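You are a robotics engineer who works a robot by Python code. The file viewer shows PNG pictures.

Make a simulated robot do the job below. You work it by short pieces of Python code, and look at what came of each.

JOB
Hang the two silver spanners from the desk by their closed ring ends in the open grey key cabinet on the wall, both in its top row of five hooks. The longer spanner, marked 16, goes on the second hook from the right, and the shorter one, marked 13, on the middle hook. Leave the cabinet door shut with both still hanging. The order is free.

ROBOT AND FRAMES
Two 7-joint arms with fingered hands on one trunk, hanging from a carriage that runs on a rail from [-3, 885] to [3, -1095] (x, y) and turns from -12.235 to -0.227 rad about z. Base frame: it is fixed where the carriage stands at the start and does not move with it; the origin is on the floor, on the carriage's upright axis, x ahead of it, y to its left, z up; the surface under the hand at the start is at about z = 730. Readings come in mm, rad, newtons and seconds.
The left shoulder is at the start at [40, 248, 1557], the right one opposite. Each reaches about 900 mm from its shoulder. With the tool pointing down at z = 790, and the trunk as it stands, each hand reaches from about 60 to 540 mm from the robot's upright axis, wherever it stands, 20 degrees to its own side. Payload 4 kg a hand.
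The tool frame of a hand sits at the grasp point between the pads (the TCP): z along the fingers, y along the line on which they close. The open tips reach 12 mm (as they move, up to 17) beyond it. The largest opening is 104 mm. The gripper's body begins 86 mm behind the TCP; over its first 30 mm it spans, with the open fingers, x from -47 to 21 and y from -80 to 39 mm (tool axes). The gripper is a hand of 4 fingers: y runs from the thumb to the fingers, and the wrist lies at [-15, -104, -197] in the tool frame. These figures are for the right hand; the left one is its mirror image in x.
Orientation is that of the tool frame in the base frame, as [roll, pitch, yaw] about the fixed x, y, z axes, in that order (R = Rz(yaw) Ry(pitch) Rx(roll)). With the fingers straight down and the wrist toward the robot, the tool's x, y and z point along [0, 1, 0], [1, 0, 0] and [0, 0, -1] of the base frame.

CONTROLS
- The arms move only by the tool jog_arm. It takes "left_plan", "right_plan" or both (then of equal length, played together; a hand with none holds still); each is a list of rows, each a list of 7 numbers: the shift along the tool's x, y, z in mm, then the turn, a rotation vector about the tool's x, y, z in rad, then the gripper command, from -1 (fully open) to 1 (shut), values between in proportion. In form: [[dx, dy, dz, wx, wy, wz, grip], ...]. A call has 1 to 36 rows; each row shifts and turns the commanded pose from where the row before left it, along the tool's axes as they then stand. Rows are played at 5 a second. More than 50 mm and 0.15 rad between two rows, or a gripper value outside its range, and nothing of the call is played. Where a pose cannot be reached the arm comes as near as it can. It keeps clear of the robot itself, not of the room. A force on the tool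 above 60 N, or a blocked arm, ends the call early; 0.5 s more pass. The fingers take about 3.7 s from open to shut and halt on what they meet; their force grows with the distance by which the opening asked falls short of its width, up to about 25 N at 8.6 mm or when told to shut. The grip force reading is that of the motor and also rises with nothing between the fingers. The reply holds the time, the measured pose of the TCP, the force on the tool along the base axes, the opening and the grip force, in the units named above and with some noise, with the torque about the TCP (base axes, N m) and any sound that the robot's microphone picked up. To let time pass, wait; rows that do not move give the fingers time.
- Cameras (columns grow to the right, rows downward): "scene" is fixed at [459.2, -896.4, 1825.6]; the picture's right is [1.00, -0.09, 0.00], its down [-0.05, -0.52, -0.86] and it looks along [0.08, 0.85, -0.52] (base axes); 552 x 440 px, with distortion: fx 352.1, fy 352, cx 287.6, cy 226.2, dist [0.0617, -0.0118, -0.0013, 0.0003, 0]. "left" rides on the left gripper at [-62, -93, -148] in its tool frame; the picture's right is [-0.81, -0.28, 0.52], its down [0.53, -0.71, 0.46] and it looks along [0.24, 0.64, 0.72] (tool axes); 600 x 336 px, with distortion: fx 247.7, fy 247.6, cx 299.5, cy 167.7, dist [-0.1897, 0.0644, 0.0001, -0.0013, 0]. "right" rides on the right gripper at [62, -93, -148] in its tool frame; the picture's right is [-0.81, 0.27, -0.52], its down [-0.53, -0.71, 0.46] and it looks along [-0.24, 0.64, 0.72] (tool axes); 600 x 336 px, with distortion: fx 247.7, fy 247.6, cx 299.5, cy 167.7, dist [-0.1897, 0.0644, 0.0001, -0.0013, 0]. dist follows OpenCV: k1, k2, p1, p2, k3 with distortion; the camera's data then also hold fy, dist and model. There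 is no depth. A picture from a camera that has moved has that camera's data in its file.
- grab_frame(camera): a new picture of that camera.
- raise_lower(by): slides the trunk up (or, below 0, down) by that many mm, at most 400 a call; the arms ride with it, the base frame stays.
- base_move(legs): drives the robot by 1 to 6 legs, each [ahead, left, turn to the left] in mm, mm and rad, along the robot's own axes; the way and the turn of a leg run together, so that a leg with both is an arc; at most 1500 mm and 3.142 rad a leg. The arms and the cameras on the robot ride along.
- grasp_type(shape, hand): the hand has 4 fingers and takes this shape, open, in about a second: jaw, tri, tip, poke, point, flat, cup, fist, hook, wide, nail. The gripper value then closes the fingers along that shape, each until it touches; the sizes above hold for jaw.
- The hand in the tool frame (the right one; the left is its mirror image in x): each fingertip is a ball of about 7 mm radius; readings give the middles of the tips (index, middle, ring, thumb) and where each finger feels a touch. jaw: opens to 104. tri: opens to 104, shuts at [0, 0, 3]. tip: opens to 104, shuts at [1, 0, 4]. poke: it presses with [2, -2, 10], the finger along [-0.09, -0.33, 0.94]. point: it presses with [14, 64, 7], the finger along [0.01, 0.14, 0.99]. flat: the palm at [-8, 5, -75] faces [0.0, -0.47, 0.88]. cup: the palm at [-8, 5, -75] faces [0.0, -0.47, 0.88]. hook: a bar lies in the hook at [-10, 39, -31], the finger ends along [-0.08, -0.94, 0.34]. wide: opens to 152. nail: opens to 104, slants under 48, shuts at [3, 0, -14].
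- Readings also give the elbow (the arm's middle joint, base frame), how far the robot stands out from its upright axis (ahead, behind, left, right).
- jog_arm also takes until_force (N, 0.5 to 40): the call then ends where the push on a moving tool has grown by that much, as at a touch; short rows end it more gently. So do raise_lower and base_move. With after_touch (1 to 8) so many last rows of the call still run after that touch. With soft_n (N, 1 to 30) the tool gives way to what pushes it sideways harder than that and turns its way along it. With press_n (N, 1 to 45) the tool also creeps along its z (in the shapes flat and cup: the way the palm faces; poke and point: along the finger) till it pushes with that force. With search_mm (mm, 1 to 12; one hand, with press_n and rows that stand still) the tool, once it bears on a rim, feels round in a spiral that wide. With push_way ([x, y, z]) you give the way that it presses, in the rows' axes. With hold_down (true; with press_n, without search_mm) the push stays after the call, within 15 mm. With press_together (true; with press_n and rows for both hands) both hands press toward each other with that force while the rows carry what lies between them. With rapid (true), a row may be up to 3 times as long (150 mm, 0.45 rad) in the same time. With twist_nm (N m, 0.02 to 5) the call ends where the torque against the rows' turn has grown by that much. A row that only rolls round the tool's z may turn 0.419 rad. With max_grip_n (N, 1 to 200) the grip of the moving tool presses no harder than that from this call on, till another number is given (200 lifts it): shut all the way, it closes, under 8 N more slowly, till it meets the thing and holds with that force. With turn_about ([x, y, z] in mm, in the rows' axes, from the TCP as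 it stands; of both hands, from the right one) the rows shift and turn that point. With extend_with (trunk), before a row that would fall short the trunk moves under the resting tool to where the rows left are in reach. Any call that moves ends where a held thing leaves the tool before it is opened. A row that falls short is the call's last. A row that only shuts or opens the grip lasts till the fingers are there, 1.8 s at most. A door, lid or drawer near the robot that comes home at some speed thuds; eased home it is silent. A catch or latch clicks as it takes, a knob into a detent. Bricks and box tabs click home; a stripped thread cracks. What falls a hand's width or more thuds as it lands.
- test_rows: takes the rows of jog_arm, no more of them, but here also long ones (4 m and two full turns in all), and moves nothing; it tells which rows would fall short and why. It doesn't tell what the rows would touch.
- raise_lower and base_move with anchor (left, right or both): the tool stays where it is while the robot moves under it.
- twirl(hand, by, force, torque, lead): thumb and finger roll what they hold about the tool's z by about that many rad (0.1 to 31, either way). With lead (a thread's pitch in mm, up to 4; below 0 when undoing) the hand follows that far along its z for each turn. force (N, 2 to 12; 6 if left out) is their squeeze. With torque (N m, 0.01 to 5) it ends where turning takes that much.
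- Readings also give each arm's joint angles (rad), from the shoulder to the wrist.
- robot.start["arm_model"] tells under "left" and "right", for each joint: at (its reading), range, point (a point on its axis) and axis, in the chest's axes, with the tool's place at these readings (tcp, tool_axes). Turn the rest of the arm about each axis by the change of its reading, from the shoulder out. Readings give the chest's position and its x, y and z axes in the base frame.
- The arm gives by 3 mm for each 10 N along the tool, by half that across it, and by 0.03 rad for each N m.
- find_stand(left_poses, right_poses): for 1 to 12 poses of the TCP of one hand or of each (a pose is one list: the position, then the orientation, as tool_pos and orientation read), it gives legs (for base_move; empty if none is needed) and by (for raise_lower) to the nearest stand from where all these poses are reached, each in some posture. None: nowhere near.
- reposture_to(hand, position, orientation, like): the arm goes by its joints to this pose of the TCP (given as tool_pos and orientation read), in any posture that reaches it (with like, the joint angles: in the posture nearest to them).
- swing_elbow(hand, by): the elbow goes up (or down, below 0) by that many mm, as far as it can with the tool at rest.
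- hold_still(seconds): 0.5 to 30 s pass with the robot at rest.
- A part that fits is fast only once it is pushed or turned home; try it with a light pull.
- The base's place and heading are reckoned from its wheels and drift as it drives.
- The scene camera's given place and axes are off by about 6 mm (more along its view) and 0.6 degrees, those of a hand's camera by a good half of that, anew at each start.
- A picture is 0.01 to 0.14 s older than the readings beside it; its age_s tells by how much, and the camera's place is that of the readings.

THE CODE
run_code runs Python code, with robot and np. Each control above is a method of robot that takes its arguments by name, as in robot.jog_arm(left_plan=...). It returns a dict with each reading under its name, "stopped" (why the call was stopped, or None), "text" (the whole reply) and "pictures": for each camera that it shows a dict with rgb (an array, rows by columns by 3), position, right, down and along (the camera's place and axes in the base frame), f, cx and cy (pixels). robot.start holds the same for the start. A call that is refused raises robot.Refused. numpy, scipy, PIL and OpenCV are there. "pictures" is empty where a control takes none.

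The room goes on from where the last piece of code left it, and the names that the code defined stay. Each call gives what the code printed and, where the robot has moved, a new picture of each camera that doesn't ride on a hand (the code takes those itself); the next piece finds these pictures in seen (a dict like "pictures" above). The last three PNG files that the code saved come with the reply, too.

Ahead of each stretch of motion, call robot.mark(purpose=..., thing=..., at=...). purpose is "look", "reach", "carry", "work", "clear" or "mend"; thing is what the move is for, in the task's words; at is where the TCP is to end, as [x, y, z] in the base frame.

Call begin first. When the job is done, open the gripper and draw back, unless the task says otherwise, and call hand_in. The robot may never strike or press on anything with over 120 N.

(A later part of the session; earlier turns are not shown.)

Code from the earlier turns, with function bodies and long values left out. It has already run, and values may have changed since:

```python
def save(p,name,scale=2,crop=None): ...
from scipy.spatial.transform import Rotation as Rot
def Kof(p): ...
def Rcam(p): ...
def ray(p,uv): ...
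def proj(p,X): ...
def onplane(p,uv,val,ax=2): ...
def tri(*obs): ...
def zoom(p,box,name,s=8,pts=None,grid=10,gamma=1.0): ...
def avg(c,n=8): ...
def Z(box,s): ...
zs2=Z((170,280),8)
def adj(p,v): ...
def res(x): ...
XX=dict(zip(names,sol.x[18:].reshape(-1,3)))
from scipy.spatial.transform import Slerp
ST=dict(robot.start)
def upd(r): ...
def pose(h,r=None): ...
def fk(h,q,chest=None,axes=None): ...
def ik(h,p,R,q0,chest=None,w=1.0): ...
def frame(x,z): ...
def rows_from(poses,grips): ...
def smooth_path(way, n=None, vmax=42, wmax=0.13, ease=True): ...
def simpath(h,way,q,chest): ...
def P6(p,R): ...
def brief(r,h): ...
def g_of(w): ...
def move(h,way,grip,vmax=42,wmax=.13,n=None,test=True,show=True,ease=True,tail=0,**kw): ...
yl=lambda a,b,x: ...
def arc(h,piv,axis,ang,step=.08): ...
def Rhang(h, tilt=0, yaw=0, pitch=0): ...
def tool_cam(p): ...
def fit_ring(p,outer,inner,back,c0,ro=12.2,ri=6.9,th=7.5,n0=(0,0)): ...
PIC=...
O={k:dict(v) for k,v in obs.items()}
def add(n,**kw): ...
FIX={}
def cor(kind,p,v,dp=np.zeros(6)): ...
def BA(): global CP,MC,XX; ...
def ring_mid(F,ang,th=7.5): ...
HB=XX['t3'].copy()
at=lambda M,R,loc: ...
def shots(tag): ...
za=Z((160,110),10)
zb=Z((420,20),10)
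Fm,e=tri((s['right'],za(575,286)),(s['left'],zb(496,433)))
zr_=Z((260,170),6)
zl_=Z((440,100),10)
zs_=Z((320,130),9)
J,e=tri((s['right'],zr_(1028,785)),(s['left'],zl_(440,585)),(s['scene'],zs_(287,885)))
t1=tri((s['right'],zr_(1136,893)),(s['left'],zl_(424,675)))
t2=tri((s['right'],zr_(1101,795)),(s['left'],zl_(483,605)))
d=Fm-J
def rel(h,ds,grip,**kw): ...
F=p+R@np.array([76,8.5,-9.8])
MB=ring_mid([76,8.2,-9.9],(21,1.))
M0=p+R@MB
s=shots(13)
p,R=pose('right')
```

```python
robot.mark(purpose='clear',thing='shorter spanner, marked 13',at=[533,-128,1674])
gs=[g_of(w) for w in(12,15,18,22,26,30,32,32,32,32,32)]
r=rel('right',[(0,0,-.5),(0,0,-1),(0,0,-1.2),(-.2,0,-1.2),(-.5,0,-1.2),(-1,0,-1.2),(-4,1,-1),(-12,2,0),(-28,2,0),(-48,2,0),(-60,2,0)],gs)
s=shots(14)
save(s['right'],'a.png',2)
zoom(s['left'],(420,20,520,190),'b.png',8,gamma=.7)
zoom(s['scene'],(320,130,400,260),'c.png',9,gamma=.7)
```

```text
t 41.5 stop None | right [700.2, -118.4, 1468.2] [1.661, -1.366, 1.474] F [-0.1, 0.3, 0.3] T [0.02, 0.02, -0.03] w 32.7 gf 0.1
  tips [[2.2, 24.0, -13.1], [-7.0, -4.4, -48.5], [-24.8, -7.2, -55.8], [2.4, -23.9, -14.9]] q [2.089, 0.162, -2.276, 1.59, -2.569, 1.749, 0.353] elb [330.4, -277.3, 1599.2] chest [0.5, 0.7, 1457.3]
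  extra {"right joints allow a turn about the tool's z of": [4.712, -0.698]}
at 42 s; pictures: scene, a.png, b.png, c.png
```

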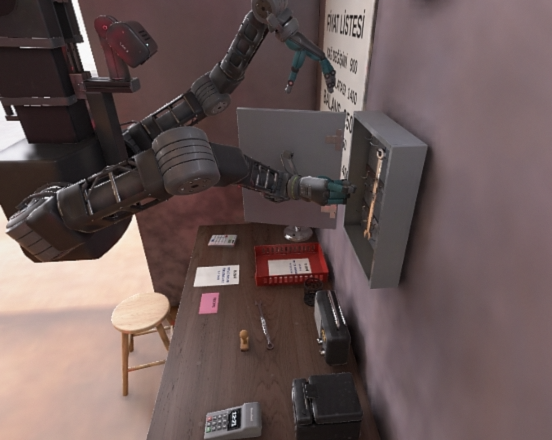

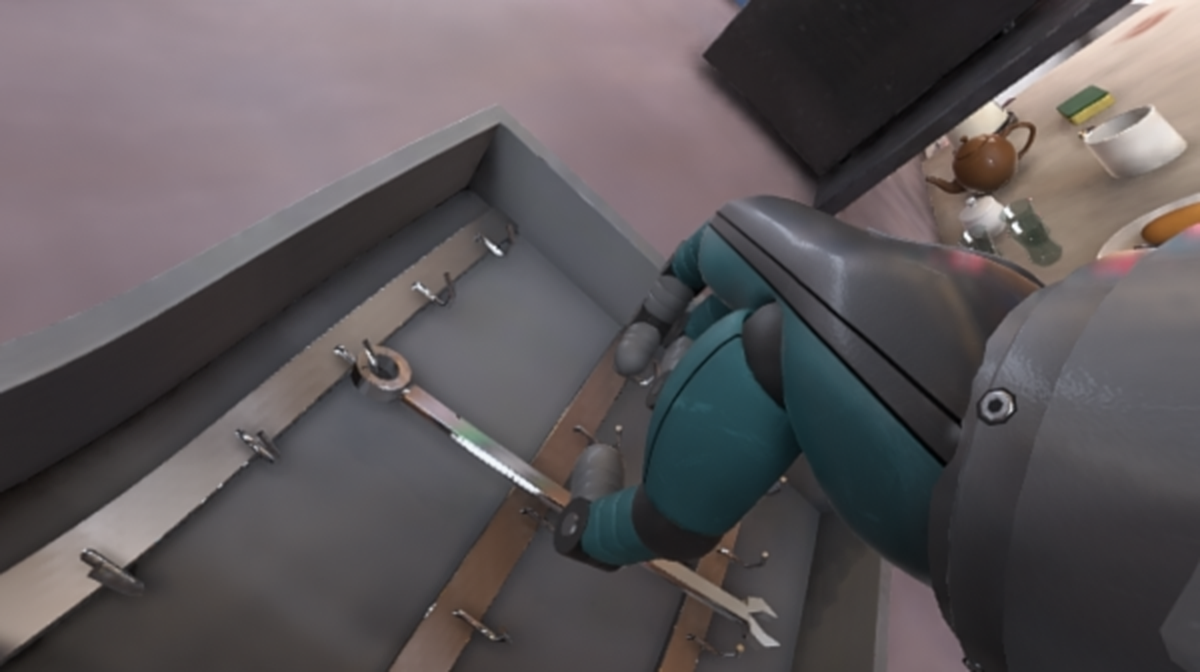

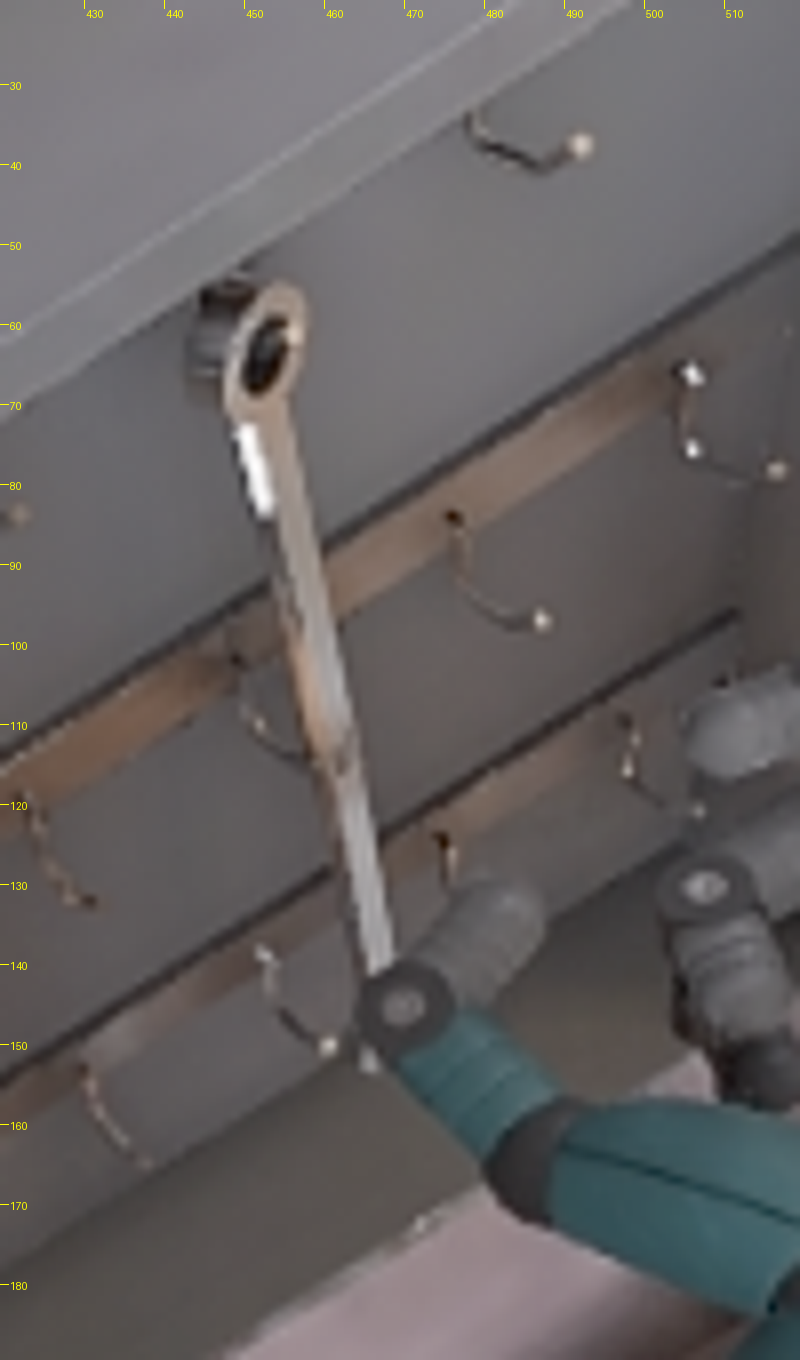

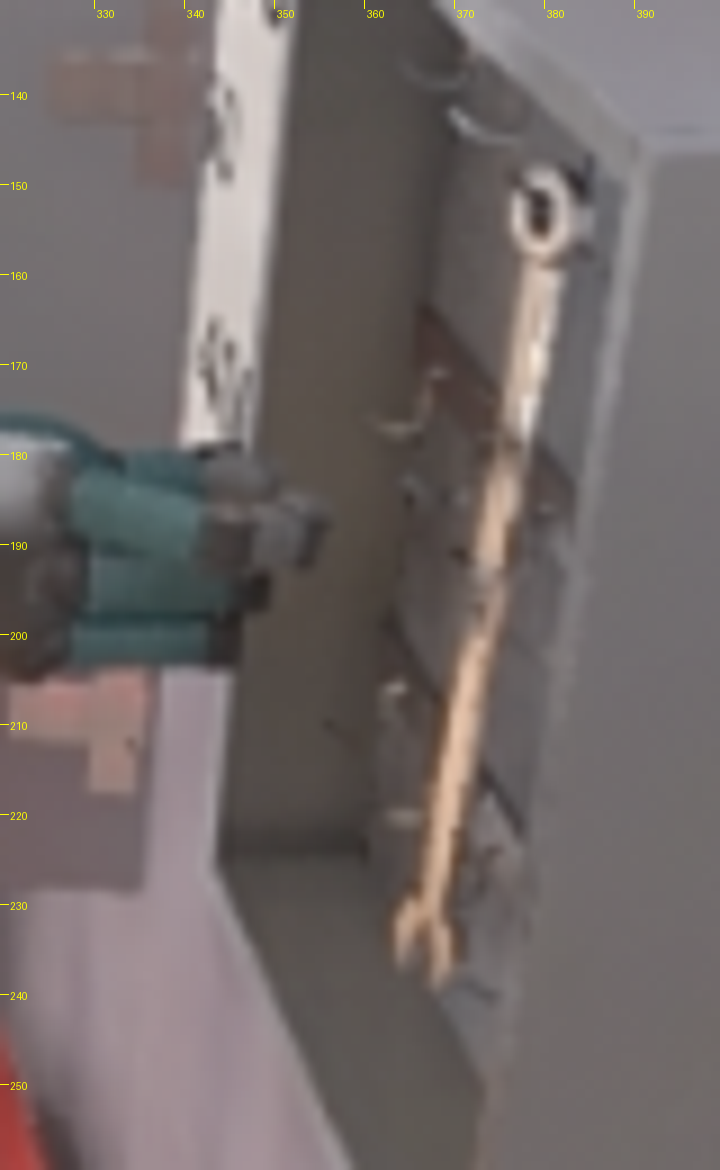

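```python
zs_=Z((320,130),9)
print('jaw B',tri((s['right'],(748/2-.5,612/2-.5)),(s['scene'],zs_(425,915))))
for nm,uv in dict(ringA=(801,525),jawA=(707,190),endA=(705,168)).items(): print(nm,onplane(CP['scene'],zs2(*uv),738))
ringA=XX['ringA']; dA=onplane(CP['scene'],zs2(707,190),738)-ringA; dA[2]=0; dA/=np.linalg.norm(dA); print(dA)
RA=frame(dA,[0,0,-1]); gA=ringA+dA*83; print(gA)
Rdown=frame([0,1,0],[0,0,-1])
def mix(R0,R1,t): return Slerp([0,1],Rot.from_matrix([R0,R1]))(t).as_matrix()
wl=[pose('left'),(np.array([490,290,1590.]),Rdown),(np.array([440,300,1270.]),Rdown),(np.array([440,230,1020.]),mix(Rdown,RA,.5)),(np.array([gA[0],gA[1],860.]),RA)]
wr=[pose('right'),(np.array([620,-130,1530.]),mix(pose('right')[1],Rdown,.2)),(np.array([533,-130,1665.]),Rdown)]
pl=smooth_path(wl,vmax=44); n=len(pl)-1; pr=smooth_path(wr,n=n); print(n,len(pr)-1)
t=robot.test_rows(left_plan=rows_from(pl,[0]*n),right_plan=rows_from(pr,[0]*n)); print(t['text'])
for h,ps in(('left',pl),('right',pr)):
    q=np.array(ST[h+'_joint angles'])
    for i,(p,R) in enumerate(ps):
        q,e=ik(h,p,R,q)
        if i%3==0 or i==n: print(h,i,p.round(),q.round(2),round(e,1),fk(h,q)[2][[3,5]].round().tolist())
```

```text
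jaw B (array([ 741.508, -121.059, 1335.104]), array([0.039, 0.039]))
ringA [474.276  36.468 738.   ]
jawA [432.249 270.742 738.   ]
endA [431.375 288.407 738.   ]
[-0.18   0.984  0.   ]
[460.367 116.871 738.375]
28 28
every row is in reach
left fingertips at the last pose, as now bent (base frame): [[519.0, 121.0, 857.0], [517.0, 138.0, 856.0], [515.0, 155.0, 860.0], [403.0, 106.0, 858.0]]
right fingertips at the last pose, as now bent (base frame): [[556.0, -129.0, 1677.0], [528.0, -139.0, 1712.0], [525.0, -156.0, 1719.0], [508.0, -129.0, 1679.0]]
left 0 [ 612.  126. 1651.] [ 2.    0.29 -1.04  1.03  1.14 -1.85  0.62] 0.0 [[323.0, 317.0, 1605.0], [507.0, 141.0, 1849.0]]
left 3 [ 556.  208. 1640.] [ 1.93  0.57 -0.96  1.38  1.23 -1.95  0.67] 0.0 [[302.0, 404.0, 1574.0], [452.0, 223.0, 1837.0]]
left 6 [ 496.  286. 1599.] [ 1.8   0.88 -0.86  1.71  1.35 -1.97  0.69] 0.0 [[254.0, 485.0, 1528.0], [392.0, 302.0, 1796.0]]
left 9 [ 468.  295. 1524.] [ 1.63  1.09 -0.83  1.99  1.41 -1.86  0.78] 0.0 [[210.0, 526.0, 1488.0], [364.0, 310.0, 1721.0]]
left 12 [ 448.  299. 1399.] [ 1.37  1.36 -0.91  2.28  1.34 -1.55  0.86] 0.0 [[134.0, 561.0, 1458.0], [343.0, 314.0, 1597.0]]
left 15 [ 440.  300. 1272.] [ 1.14  1.5  -1.1   2.4   1.07 -1.24  0.97] 0.0 [[93.0, 571.0, 1449.0], [336.0, 315.0, 1470.0]]
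left 18 [ 440.  282. 1159.] [ 0.95  1.4  -1.27  2.36  0.68 -1.13  1.19] 0.0 [[115.0, 563.0, 1415.0], [335.0, 293.0, 1357.0]]
left 21 [ 440.  243. 1050.] [ 0.79  1.16 -1.39  2.2   0.34 -1.13  1.4 ] 0.0 [[155.0, 535.0, 1351.0], [335.0, 249.0, 1247.0]]
left 24 [445. 192. 951.] [ 0.67  0.89 -1.46  1.94  0.12 -1.14  1.54] 0.0 [[185.0, 482.0, 1281.0], [339.0, 193.0, 1148.0]]
left 27 [458. 126. 870.] [ 0.61  0.59 -1.49  1.6   0.01 -1.12  1.64] 0.0 [[208.0, 404.0, 1224.0], [353.0, 123.0, 1067.0]]
left 28 [460. 117. 860.] [ 0.61  0.55 -1.49  1.55  0.   -1.11  1.65] 0.0 [[210.0, 392.0, 1218.0], [355.0, 113.0, 1057.0]]
right 0 [ 700. -118. 1468.] [ 2.09  0.17 -2.28  1.59 -2.57  1.75  0.35] 0.0 [[331.0, -278.0, 1601.0], [503.0, -17.0, 1436.0]]
right 3 [ 663. -124. 1495.] [ 2.24  0.28 -2.27  1.82 -2.54  1.7   0.23] 0.0 [[302.0, -314.0, 1640.0], [456.0, -43.0, 1475.0]]
right 6 [ 621. -130. 1528.] [ 2.43  0.43 -2.26  2.03 -2.47  1.57  0.  ] 0.0 [[254.0, -360.0, 1677.0], [404.0, -75.0, 1533.0]]
right 9 [ 600. -130. 1555.] [ 2.57  0.54 -2.23  2.09 -2.36  1.4  -0.29] 0.0 [[214.0, -393.0, 1692.0], [381.0, -100.0, 1586.0]]
right 12 [ 581. -130. 1580.] [ 2.67  0.63 -2.2   2.08 -2.17  1.25 -0.63] 0.0 [[182.0, -417.0, 1697.0], [366.0, -121.0, 1642.0]]
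right 15 [ 565. -130. 1603.] [ 2.73  0.68 -2.15  2.01 -1.93  1.16 -1.02] 0.0 [[164.0, -430.0, 1697.0], [361.0, -138.0, 1696.0]]
right 18 [ 551. -130. 1624.] [ 2.74  0.68 -2.09  1.89 -1.68  1.16 -1.41] 0.0 [[160.0, -432.0, 1698.0], [366.0, -149.0, 1748.0]]
right 21 [ 541. -130. 1642.] [ 2.71  0.65 -2.02  1.73 -1.47  1.23 -1.77] 0.0 [[168.0, -422.0, 1701.0], [379.0, -154.0, 1794.0]]
right 24 [ 535. -130. 1656.] [ 2.66  0.58 -1.96  1.54 -1.31  1.35 -2.08] 0.0 [[184.0, -401.0, 1706.0], [400.0, -153.0, 1833.0]]
right 27 [ 533. -130. 1664.] [ 2.61  0.49 -1.92  1.36 -1.21  1.48 -2.33] 0.0 [[202.0, -375.0, 1710.0], [425.0, -146.0, 1859.0]]
right 28 [ 533. -130. 1665.] [ 2.6   0.48 -1.92  1.33 -1.2   1.5  -2.36] 0.0 [[204.0, -371.0, 1711.0], [429.0, -145.0, 1862.0]]
at 42 s; pictures: scene
```

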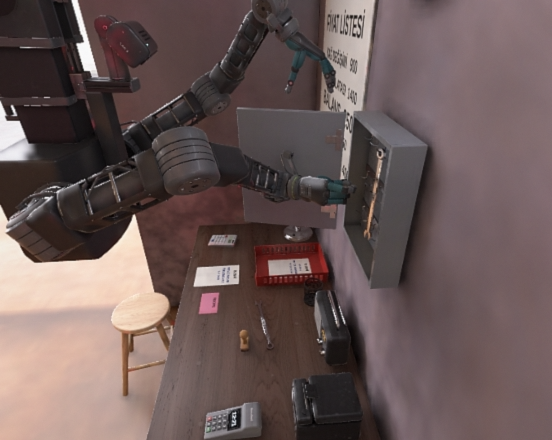

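```python
robot.mark(purpose='reach',thing='longer spanner, marked 16',at=[460,117,722])
r=upd(robot.grasp_type(shape='nail',hand='left'))
wl[0]=pose('left'); wr[0]=pose('right'); wl[-1]=(np.array([gA[0],gA[1],800.]),RA)
pl=smooth_path(wl,vmax=44); n=len(pl)-1; pr=smooth_path(wr,n=n)
r=upd(robot.jog_arm(left_plan=rows_from(pl,np.minimum(np.linspace(-1,0.9,n),g_of(24))),right_plan=rows_from(pr,[g_of(32)]*n))); brief(r,'left'); brief(r,'right')
s=shots(15); save(s['left'],'a.png',2); save(s['right'],'b.png',2)
p,R=pose('left'); uv=proj(s['left'],np.array(ST['left_fingertips'])@R.T+p)
zoom(s['left'],(220,140,480,336),'c.png',5,pts=uv,gamma=.7)
```

```text
t 48.7 stop None | left [461.5, 116.3, 800.7] [3.141, 0.003, 1.751] F [-0.3, 0.6, -0.1] T [-0.03, -0.01, -0.01] w 23.7 gf 0.1
  tips [[-2.6, 19.3, -13.5], [9.0, -3.9, -47.1], [25.8, -7.0, -55.2], [-1.7, -19.5, -14.8]] q [0.707, 0.438, -1.735, 1.309, 0.014, -0.972, 1.857] elb [236.0, 359.5, 1224.7] chest [0.5, 0.8, 1458.0]
  extra {"left joints allow a turn about the tool's z of": [2.269, -1.745], "right joints allow a turn about the tool's z of": [1.396, -0.698]}
t 48.7 stop None | right [531.1, -131.3, 1663.3] [3.142, -0.003, 1.582] F [0.0, 0.4, 0.0] T [-0.01, 0.03, 0.0] w 32.7 gf 0.0
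  tips [[2.2, 24.0, -13.1], [-7.0, -4.4, -48.5], [-24.8, -7.2, -55.8], [2.4, -23.9, -14.9]] q [2.541, 0.508, -1.822, 1.349, -1.269, 1.541, -2.347] elb [215.4, -382.8, 1701.6] chest [0.5, 0.8, 1458.0]
  extra {"left joints allow a turn about the tool's z of": [2.269, -1.745], "right joints allow a turn about the tool's z of": [1.396, -0.698]}
at 49 s; pictures: scene, a.png, b.png, c.png
```

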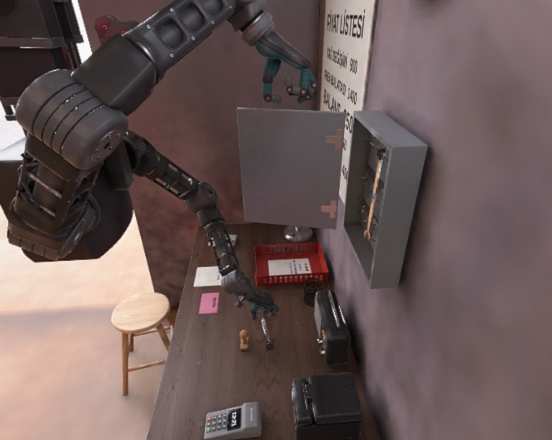

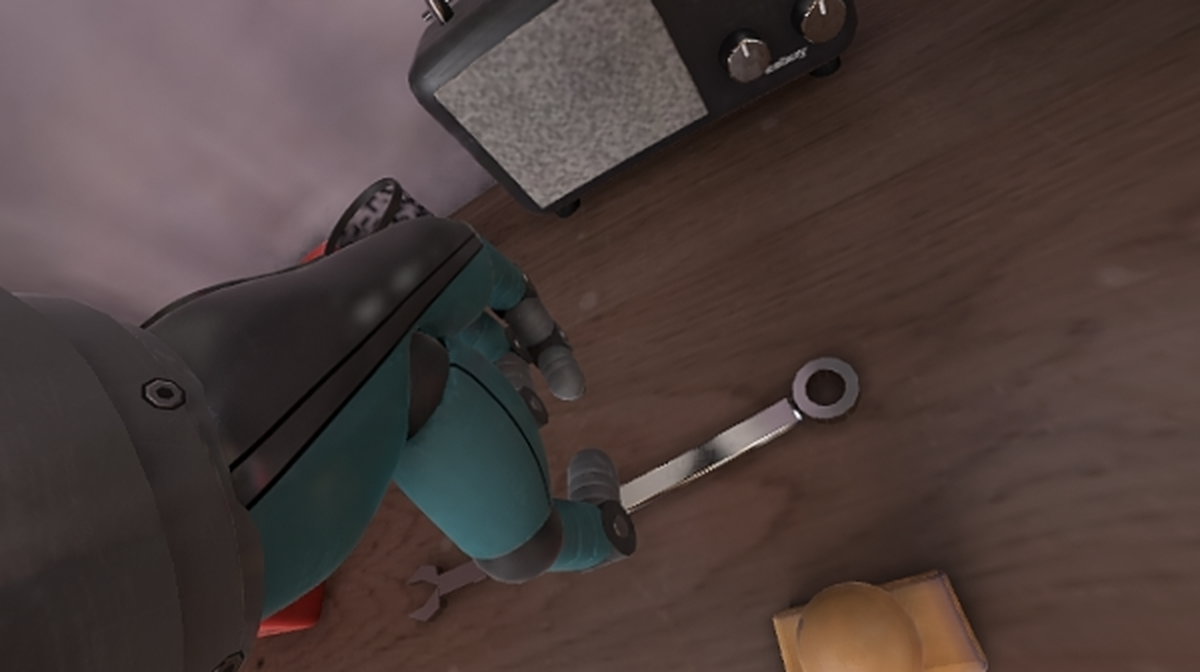

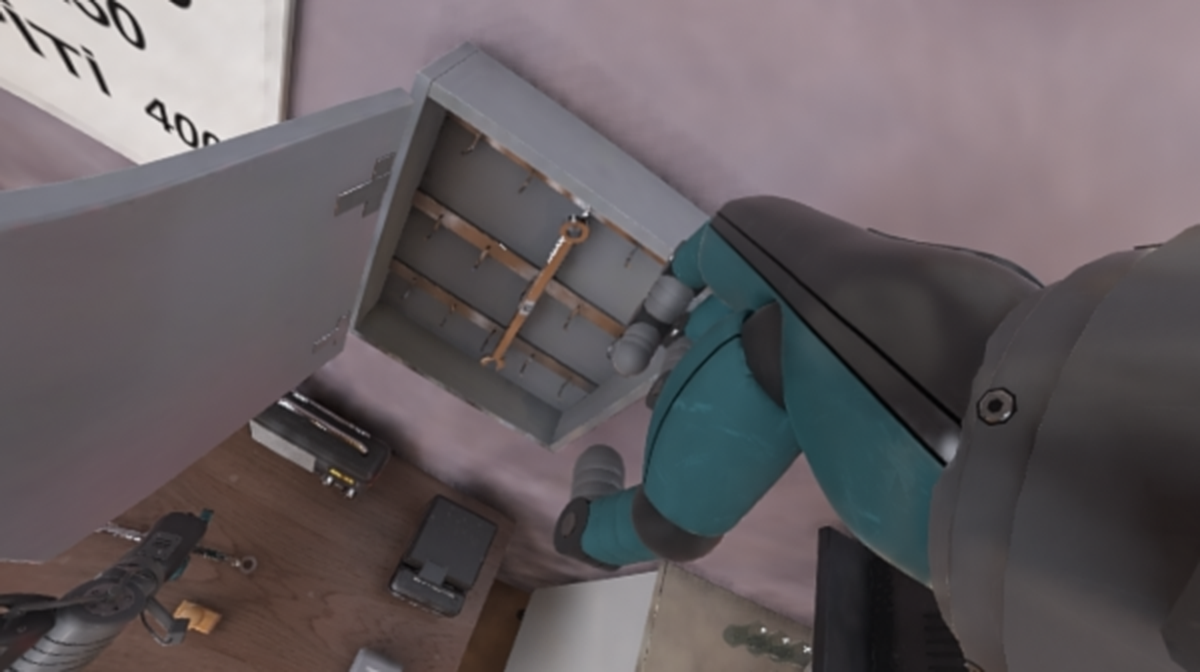

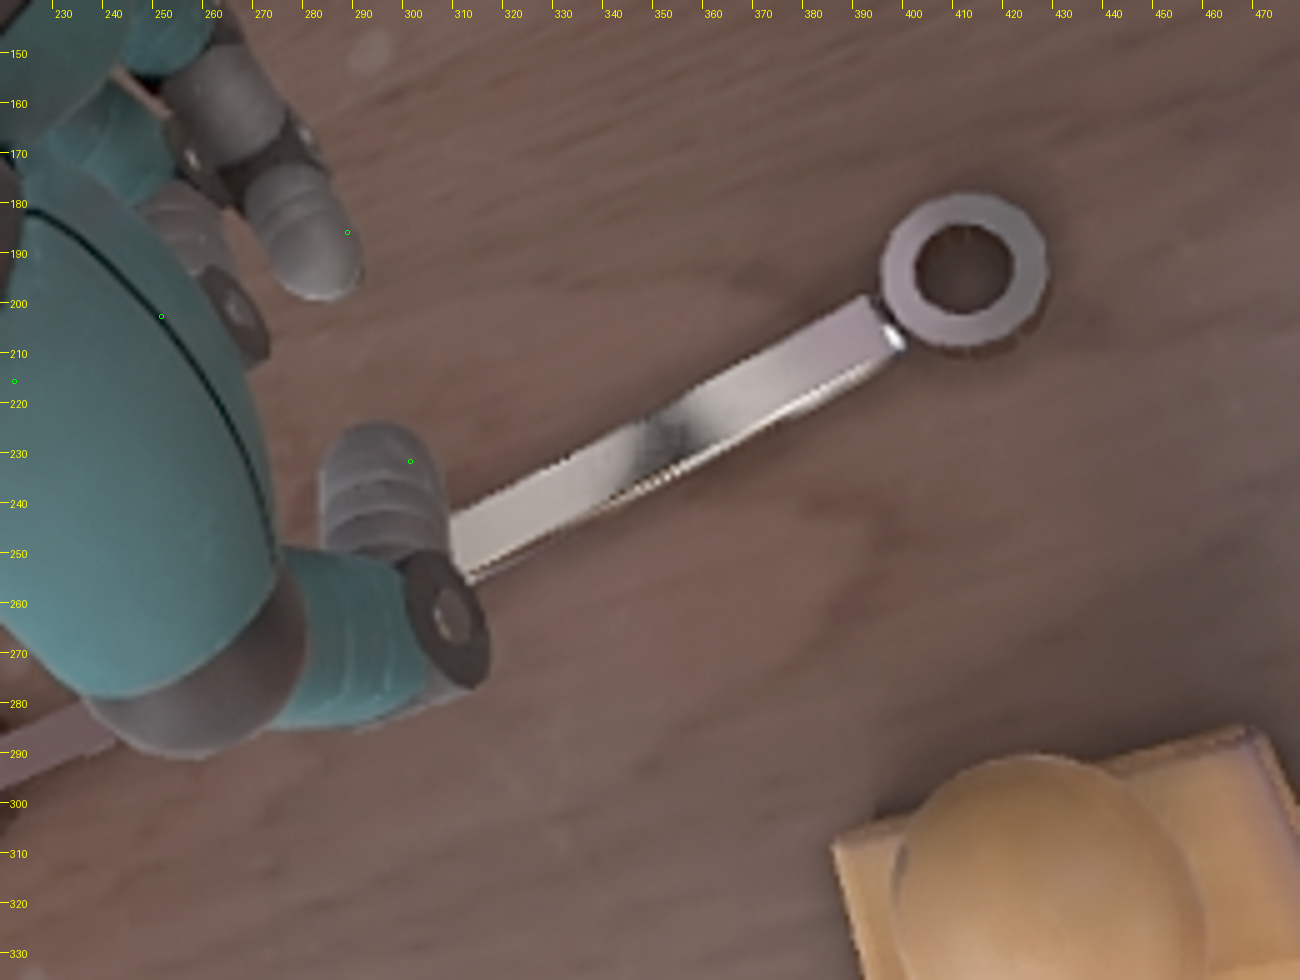

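```python
zc=Z((220,140),5); L15=s['left_raw']; PIC['L15']=('left',L15); tp,tR=L15['pose']
add('ringA',L15=zc(965,269)); add('spot',L15=(1121/2-.5,274/2-.5))
O['iL15']={'L15':zc(318,255)};O['tL15']={'L15':zc(378,481)}
FIX['iL15']=(tp+tR@[-2.6,19.3,-13.8],.5);FIX['tL15']=(tp+tR@[-2.,-19.5,-14.8],.5)
_tri=tri
def tri(*ob):
    if len(ob)==1:
        o,d=ray(*ob[0]); return o+175*d,np.zeros(1)
    return _tri(*ob)
BA()
for n in ['t3','t4','m4','b4','TRf','TLf','ringA','ringB','spot','iL15','tL15','ring10']: print(n,XX[n],{c:round(float(np.linalg.norm(proj(CP[c],XX[n])[0]-uv)),1) for c,uv in O[n].items()})
C=CP['L15']; zr0=XX['ringA'][2]
e=[onplane(C,zc(*u),zr0-1.5) for u in[(866,292),(893,350),(448,516),(470,576)]]; print(np.array(e))
jaw=onplane(C,(436/2-.5,588/2-.5),zr0-1.5); tipA=onplane(C,(406/2-.5,616/2-.5),zr0-1.5);print(jaw,tipA,onplane(C,(407/2-.5,583/2-.5),zr0-1.5))
print('ring r',[np.linalg.norm(onplane(C,zc(*u),zr0)-XX['ringA']) for u in[(880,270),(1049,268),(965,192),(965,346),(914,270),(1016,268),(965,224),(965,314)]])
for X in e+[XX['ringA'],jaw]: print(tR.T@(X-tp))
```

```text
cost 39.79505076798759 {'scene': array([ 0.701, -5.962,  2.88 ,  0.007, -0.002,  0.007]), 'left': array([-4.224,  4.824,  2.062,  0.002,  0.001, -0.003]), 'right': array([-1.277,  0.728,  3.098,  0.001,  0.001,  0.007])}
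t3 [ 743.841 -103.284 1554.808] {'right': 0.3, 'R10': 0.1, 'L10': 0.2}
t4 [ 744.131 -155.759 1554.792] {'left': 0.1, 'right': 0.2, 'L10': 0.1}
m4 [ 744.068 -155.77  1445.072] {'right': 0.3, 'R10': 0.2, 'L10': 0.1}
b4 [ 743.549 -155.19  1335.714] {'right': 0.1, 'L10': 0.1}
TRf [ 721.168 -251.987 1609.841] {'scene': 0.5, 'right': 0.1, 'R10': 0.4}
TLf [ 720.082   45.458 1609.836] {'scene': 0.5, 'left': 0.2}
ringA [475.882  35.249 739.404] {'scene': 0.3, 'left': 0.1, 'right': 0.4, 'L15': 0.1}
ringB [ 435.65  -158.951  737.793] {'scene': 0.4, 'left': 0.1, 'right': 0.5, 'R1': 0.2, 'R2': 0.1, 'R3': 0.2}
spot [477.968 -87.006 731.772] {'scene': 0.3, 'left': 0.1, 'right': 0.3, 'L15': 0.1}
iL15 [480.465 117.397 814.356] {'L15': 0.4}
tL15 [442.829 111.041 815.662] {'L15': 0.2}
ring10 [ 653.124 -106.183 1547.296] {'R10': 0.2, 'L10': 0.4, 'scene': 0.1}
[[479.364  52.717 737.904]
 [467.382  51.782 737.904]
 [465.4   141.108 737.904]
 [452.629 138.383 737.904]]
[437.973 266.693 737.904] [425.322 292.034 737.904] [444.493 292.572 737.904]
ring r [np.float64(14.873939004692696), np.float64(13.8650359046814), np.float64(14.627272336578592), np.float64(13.855390365383325), np.float64(8.88246633416272), np.float64(8.442360666699921), np.float64(8.459122208578673), np.float64(8.173789963430748)]
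[-65.567   6.142  62.997]
[-64.338  -5.814  62.986]
[23.896  8.246 62.73 ]
[23.503 -4.807 62.723]
[-82.132  -0.414  61.543]
[152.362   3.772  62.342]
at 49 s; pictures: none, as the robot has not moved
```

```python
ringA=XX['ringA'].copy(); dA=jaw-ringA; dA[2]=0; dA/=np.linalg.norm(dA); RA=frame(dA,[0,0,-1]); gA=ringA+dA*83
r=move('left',[([gA[0],gA[1],725.5],RA)],g_of(24),vmax=22)
r=upd(robot.jog_arm(left_plan=[[0,0,0,0,0,0,g_of(24)]]*6,press_n=3)); brief(r,'left')
s=shots(16); save(s['left'],'a.png',2)
```

```text
t 50.3 stop None | left [461.1, 118.0, 726.1] [3.142, 0.001, 1.73] F [0.7, 0.0, 0.3] T [-0.02, 0.02, 0.0] w 23.7 gf 0.1
  tips [[-2.6, 19.3, -13.5], [9.0, -3.9, -47.1], [25.8, -7.0, -55.2], [-1.7, -19.5, -14.8]] q [0.616, 0.253, -1.754, 0.904, -0.075, -0.756, 1.937] elb [222.7, 297.6, 1192.7] chest [0.5, 0.7, 1457.8]
  extra {"left joints allow a turn about the tool's z of": [1.571, -0.873]}
t 51.8 stop None | left [461.6, 117.6, 723.5] [3.14, 0.003, 1.73] F [1.4, 0.5, 2.7] T [-0.02, -0.08, 0.0] w 24.4 gf 0.1
  tips [[-2.6, 19.3, -13.5], [9.0, -3.9, -47.1], [25.8, -7.0, -55.2], [-1.7, -19.5, -14.8]] q [0.611, 0.244, -1.751, 0.883, -0.086, -0.744, 1.946] elb [218.7, 298.6, 1189.9] chest [0.7, 0.8, 1457.8]
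  extra {'left_mean force': [0.22, 0.28, 1.86], 'left_touch': [[-5.4, 14.9, -6.7], None, None, None], 'right_mean force': [0.06, -0.01, -0.01], "left joints allow a turn about the tool's z of": [1.396, -0.873]}
at 52 s; pictures: scene, a.png
```

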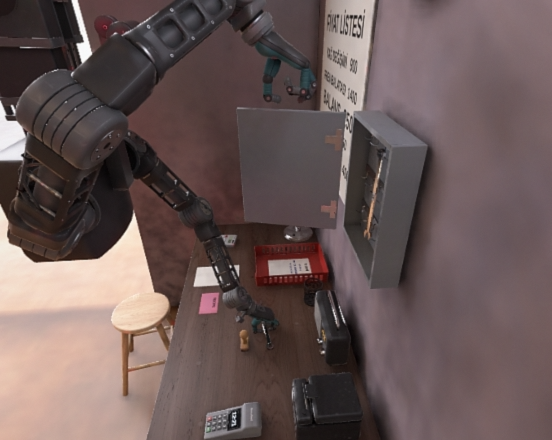

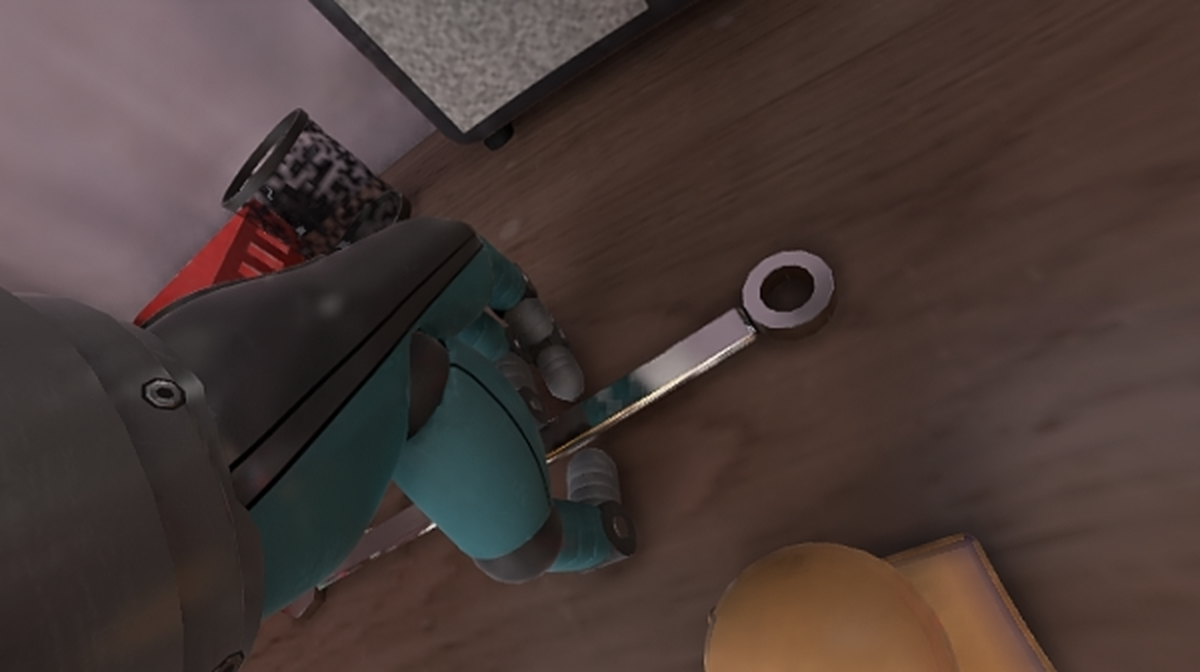

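```python
r=upd(robot.jog_arm(left_plan=[[0,0,0,0,0,0,1]]*4,press_n=3,max_grip_n=7.5)); brief(r,'left')
s=shots(17); zoom(s['left'],(220,110,440,300),'a.png',6,gamma=.7)
p,R=pose('left'); piv=np.array([434,292,730.]); ax=np.cross(-dA,[0,0,1]); print(ax)
for A in (60,75,85):
    ps=arc('left',piv,ax,np.radians(A))
    print(A,len(ps),ps[-1][0],robot.test_rows(left_plan=rows_from(ps,[1]*40))['text'])
q=np.array(ST['left_joint angles'])
for i,(p,R) in enumerate(ps):
    q,e=ik('left',p,R,q)
    if i%3==0: print(i,q.round(2),round(e,1),fk('left',q)[2][[3,5]].round().tolist())
qa=q.copy(); pa=ps[-1]
```

```text
t 54.2 stop None | left [461.1, 117.9, 724.0] [3.142, 0.001, 1.73] F [0.3, -0.8, 1.5] T [0.02, -0.02, -0.04] w 11.7 gf 7.4
  tips [[-2.4, 12.3, -13.9], [8.7, -3.1, -58.4], [24.9, -4.7, -64.8], [-3.2, -13.9, -15.6]] q [0.611, 0.246, -1.751, 0.888, -0.08, -0.747, 1.941] elb [220.8, 297.5, 1192.2] chest [0.6, 0.7, 1457.7]
  extra {'left_mean force': [0.02, 0.39, 3.94], 'left_touch': [[0.8, 6.8, -11.0], None, None, [-0.8, -7.7, -10.5]], 'right_mean force': [0.13, 0.03, 0.02], "left joints allow a turn about the tool's z of": [1.396, -0.873]}
[-0.987 -0.162  0.   ]
60 17 [447.7   199.709 879.586] every row is in reach
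left fingertips at the last pose, as now bent (base frame): [[457.0, 211.0, 888.0], [435.0, 252.0, 900.0], [431.0, 266.0, 890.0], [431.0, 208.0, 889.0]]
75 20 [440.928 241.053 898.635] every row is in reach
left fingertips at the last pose, as now bent (base frame): [[450.0, 254.0, 904.0], [428.0, 297.0, 904.0], [424.0, 307.0, 891.0], [424.0, 251.0, 905.0]]
85 22 [436.069 270.721 904.998] every row is in reach
left fingertips at the last pose, as now bent (base frame): [[445.0, 286.0, 908.0], [423.0, 328.0, 900.0], [420.0, 336.0, 885.0], [419.0, 283.0, 908.0]]
0 [ 0.61  0.25 -1.75  0.9  -0.08 -0.75  1.94] 0.0 [[221.0, 300.0, 1191.0], [356.0, 116.0, 921.0]]
3 [ 0.62  0.4  -1.71  1.1  -0.16 -0.68  2.05] 0.0 [[218.0, 349.0, 1203.0], [350.0, 148.0, 944.0]]
6 [ 0.57  0.59 -1.61  1.29 -0.34 -0.52  2.23] 0.0 [[195.0, 404.0, 1216.0], [342.0, 201.0, 968.0]]
9 [ 0.4   0.72 -1.34  1.38 -0.65 -0.28  2.48] 0.0 [[149.0, 441.0, 1218.0], [333.0, 257.0, 979.0]]
12 [ 0.01  0.66 -0.72  1.37 -0.82  0.12  2.42] 0.0 [[66.0, 431.0, 1188.0], [323.0, 314.0, 977.0]]
15 [-0.11  0.57 -0.44  1.28 -0.67  0.48  2.27] 0.0 [[39.0, 414.0, 1177.0], [314.0, 369.0, 961.0]]
18 [-0.08  0.53 -0.33  1.07 -0.54  0.81  2.23] 0.0 [[46.0, 404.0, 1171.0], [306.0, 419.0, 932.0]]
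21 [-0.    0.49 -0.3   0.85 -0.47  1.07  2.23] 0.0 [[69.0, 393.0, 1167.0], [301.0, 449.0, 907.0]]
at 54 s; pictures: scene, a.png
```

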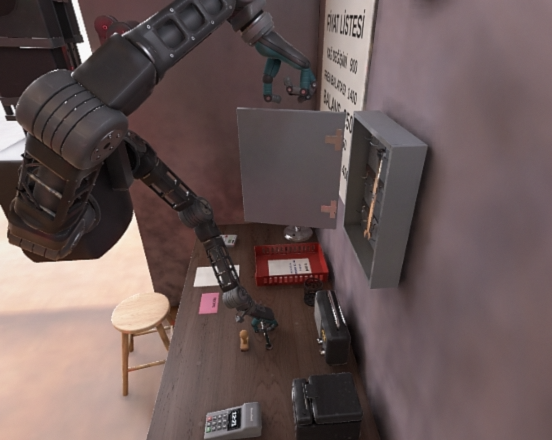

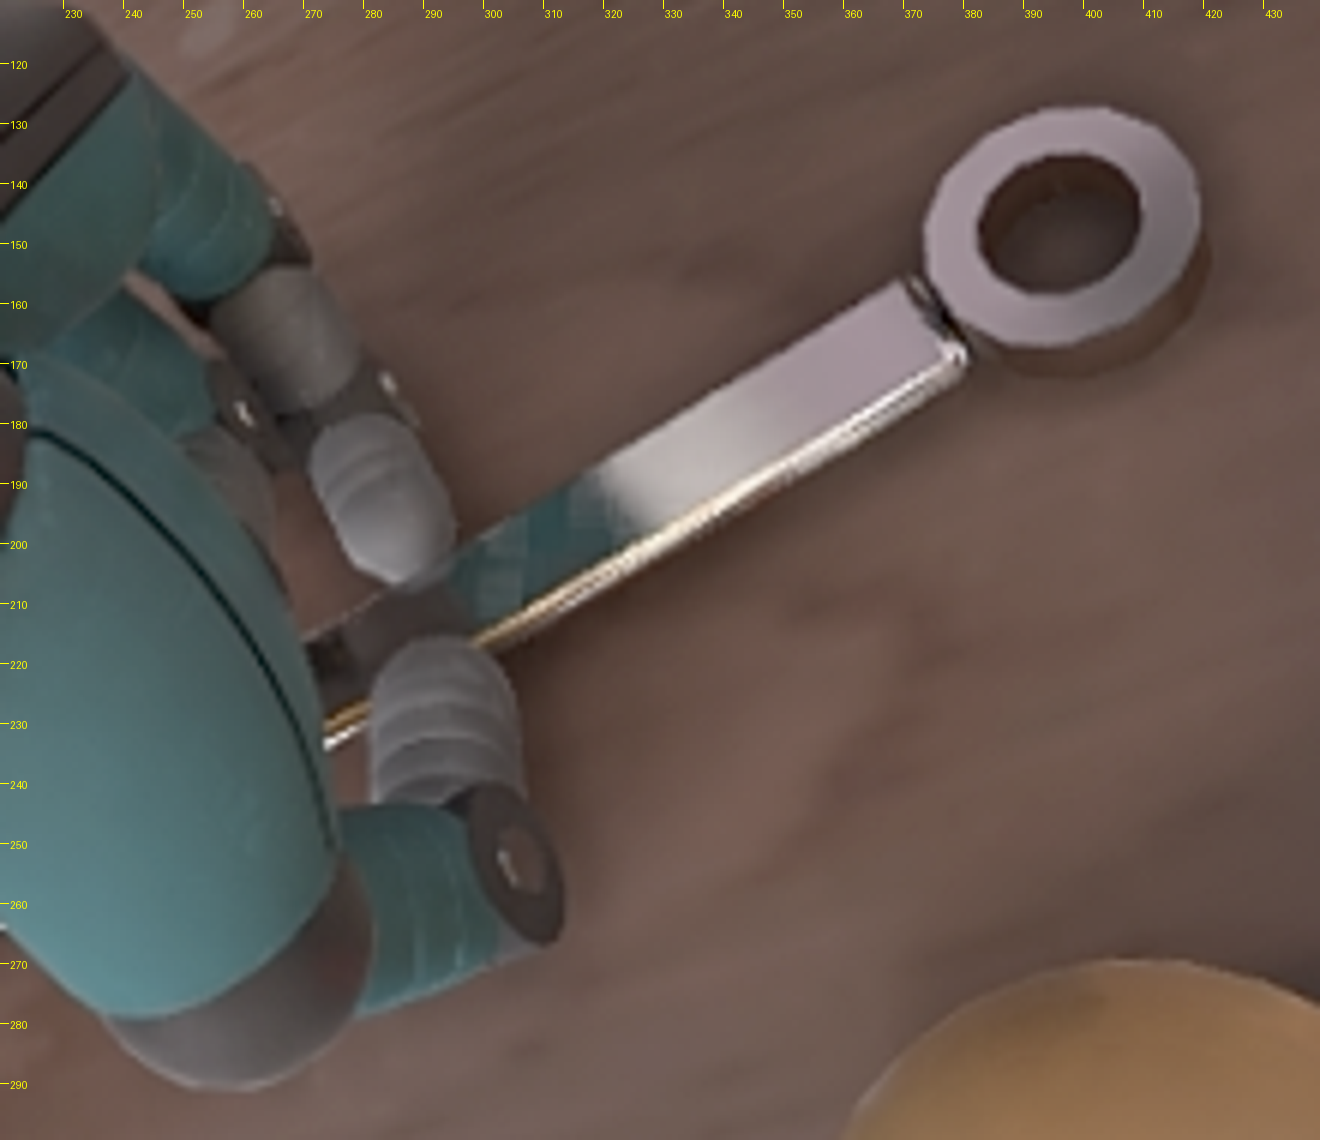

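```python
ps=arc('left',piv,ax,np.radians(76),step=.085)
for base,yaw in((-220,0),(-330,20)):
    way=[ps[-1],(np.array([445,220,950.]),Rhang('left',0,-68,7)),(np.array([450,-165-base,1060.]),Rhang('left',0,-35,8)),(np.array([660,-165-base,1468.]),Rhang('left',0,yaw,6)),(np.array([762,-172-base,1462.]),Rhang('left',0,yaw,0))]
    rows=rows_from(ps,[1]*40)+rows_from(way,[1]*9)
    print(len(rows),robot.test_rows(left_plan=rows)['text'])
    q=np.array(ST['left_joint angles'])
    for p,R in ps: q,e=ik('left',p,R,q)
    simpath('left',way,q,None)
```

```text
22 every row is in reach
left fingertips at the last pose, as now bent (base frame): [[749.0, 58.0, 1463.0], [705.0, 43.0, 1451.0], [698.0, 41.0, 1435.0], [748.0, 32.0, 1462.0]]
0 [440. 244. 900.] [-0.08  0.53 -0.33  1.07 -0.53  0.82  2.23] 0.0 elb [  47.  404. 1171.]
4 [446. 197. 969.] [-0.36  0.35 -0.15  1.52 -0.44  0.46  2.15] 0.0 elb [ -40.  355. 1160.]
8 [ 450.   56. 1052.] [-0.59 -0.4  -0.15  1.82 -0.19  0.19  1.25] 0.0 elb [ -98.  118. 1194.]
12 [ 480.   55. 1196.] [-0.55 -0.4  -0.45  2.1   1.52  0.43 -0.59] 0.0 elb [ -89.  110. 1193.]
16 [ 553.   55. 1372.] [ 0.04 -0.4  -0.59  2.07  1.81  1.09 -1.  ] 0.0 elb [  78.  106. 1167.]
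20 [ 651.   55. 1467.] [ 0.64 -0.4  -0.49  1.64  1.86  1.42 -0.91] 0.0 elb [ 237.  109. 1239.]
24 [ 762.   48. 1462.] [ 0.92 -0.38 -0.39  1.11  1.85  1.27 -0.54] 0.0 elb [ 295.  118. 1301.]
end [ 0.92 -0.38 -0.39  1.11  1.85  1.27 -0.54] 0.0 [[ 295.  118. 1301.]
 [ 565.  -56. 1447.]]
22 every row is in reach
left fingertips at the last pose, as now bent (base frame): [[746.0, 163.0, 1463.0], [710.0, 133.0, 1451.0], [704.0, 129.0, 1435.0], [754.0, 138.0, 1463.0]]
0 [440. 244. 900.] [-0.08  0.53 -0.33  1.07 -0.53  0.82  2.23] 0.0 elb [  47.  404. 1171.]
4 [446. 209. 969.] [-0.36  0.36 -0.13  1.51 -0.43  0.47  2.16] 0.0 elb [ -39.  361. 1162.]
8 [ 450.  165. 1058.] [-0.58 -0.22 -0.01  1.94 -0.58  0.12  1.86] 0.0 elb [-107.  177. 1177.]
12 [ 482.  165. 1205.] [-0.53 -0.3  -0.28  2.24 -1.32 -0.47  2.39] 0.0 elb [ -88.  144. 1177.]
16 [ 555.  165. 1377.] [ 0.06 -0.4  -0.42  2.14 -1.39 -1.1   2.13] 0.0 elb [  86.  111. 1166.]
20 [ 652.  165. 1467.] [ 0.68 -0.4  -0.31  1.58 -1.5  -1.49  2.28] 0.0 elb [ 250.  113. 1248.]
24 [ 762.  158. 1462.] [ 1.01 -0.36 -0.23  0.97 -1.5  -1.43  2.69] 0.0 elb [ 311.  128. 1323.]
end [ 1.01 -0.36 -0.23  0.97 -1.5  -1.43  2.69] 0.0 [[ 311.  128. 1323.]
 [ 612.   -8. 1447.]]
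at 54 s; pictures: scene
```

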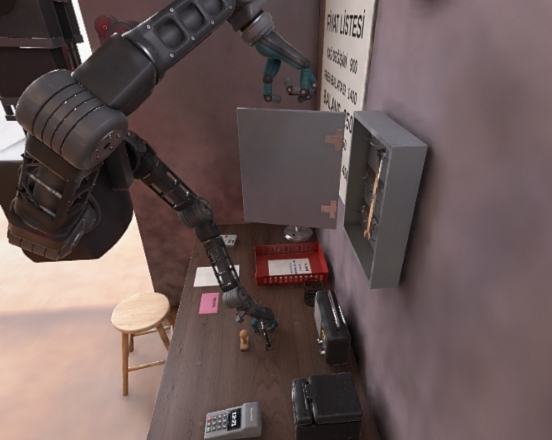

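```python
robot.mark(purpose='carry',thing='longer spanner, marked 16',at=[762,-172,1462])
r=upd(robot.jog_arm(left_plan=rows_from(ps,[1]*40))); brief(r,'left')
s=shots(18); save(s['left'],'a.png',2); zoom(s['left'],(220,110,440,300),'b.png',6,gamma=.7); zoom(s['scene'],(170,210,330,360),'c.png',6,gamma=.7)
```

```text
t 58.2 stop None | left [438.0, 243.0, 898.8] [3.129, 1.327, 1.719] F [-0.3, -0.8, 0.4] T [0.03, 0.02, 0.0] w 10.9 gf 7.8
  tips [[-2.4, 12.3, -13.9], [8.7, -3.1, -58.4], [24.9, -4.7, -64.8], [-3.2, -13.9, -15.6]] q [-0.089, 0.497, -0.279, 1.066, -0.606, 0.833, 2.262] elb [43.4, 394.4, 1168.9] chest [-0.3, -0.5, 1458.0]
  extra {'left_touch': [[-0.7, 7.2, -8.6], None, None, [-1.4, -8.4, -10.5]], "left joints allow a turn about the tool's z of": [0.524, -0.524]}
at 58 s; pictures: scene, a.png, b.png, c.png
```

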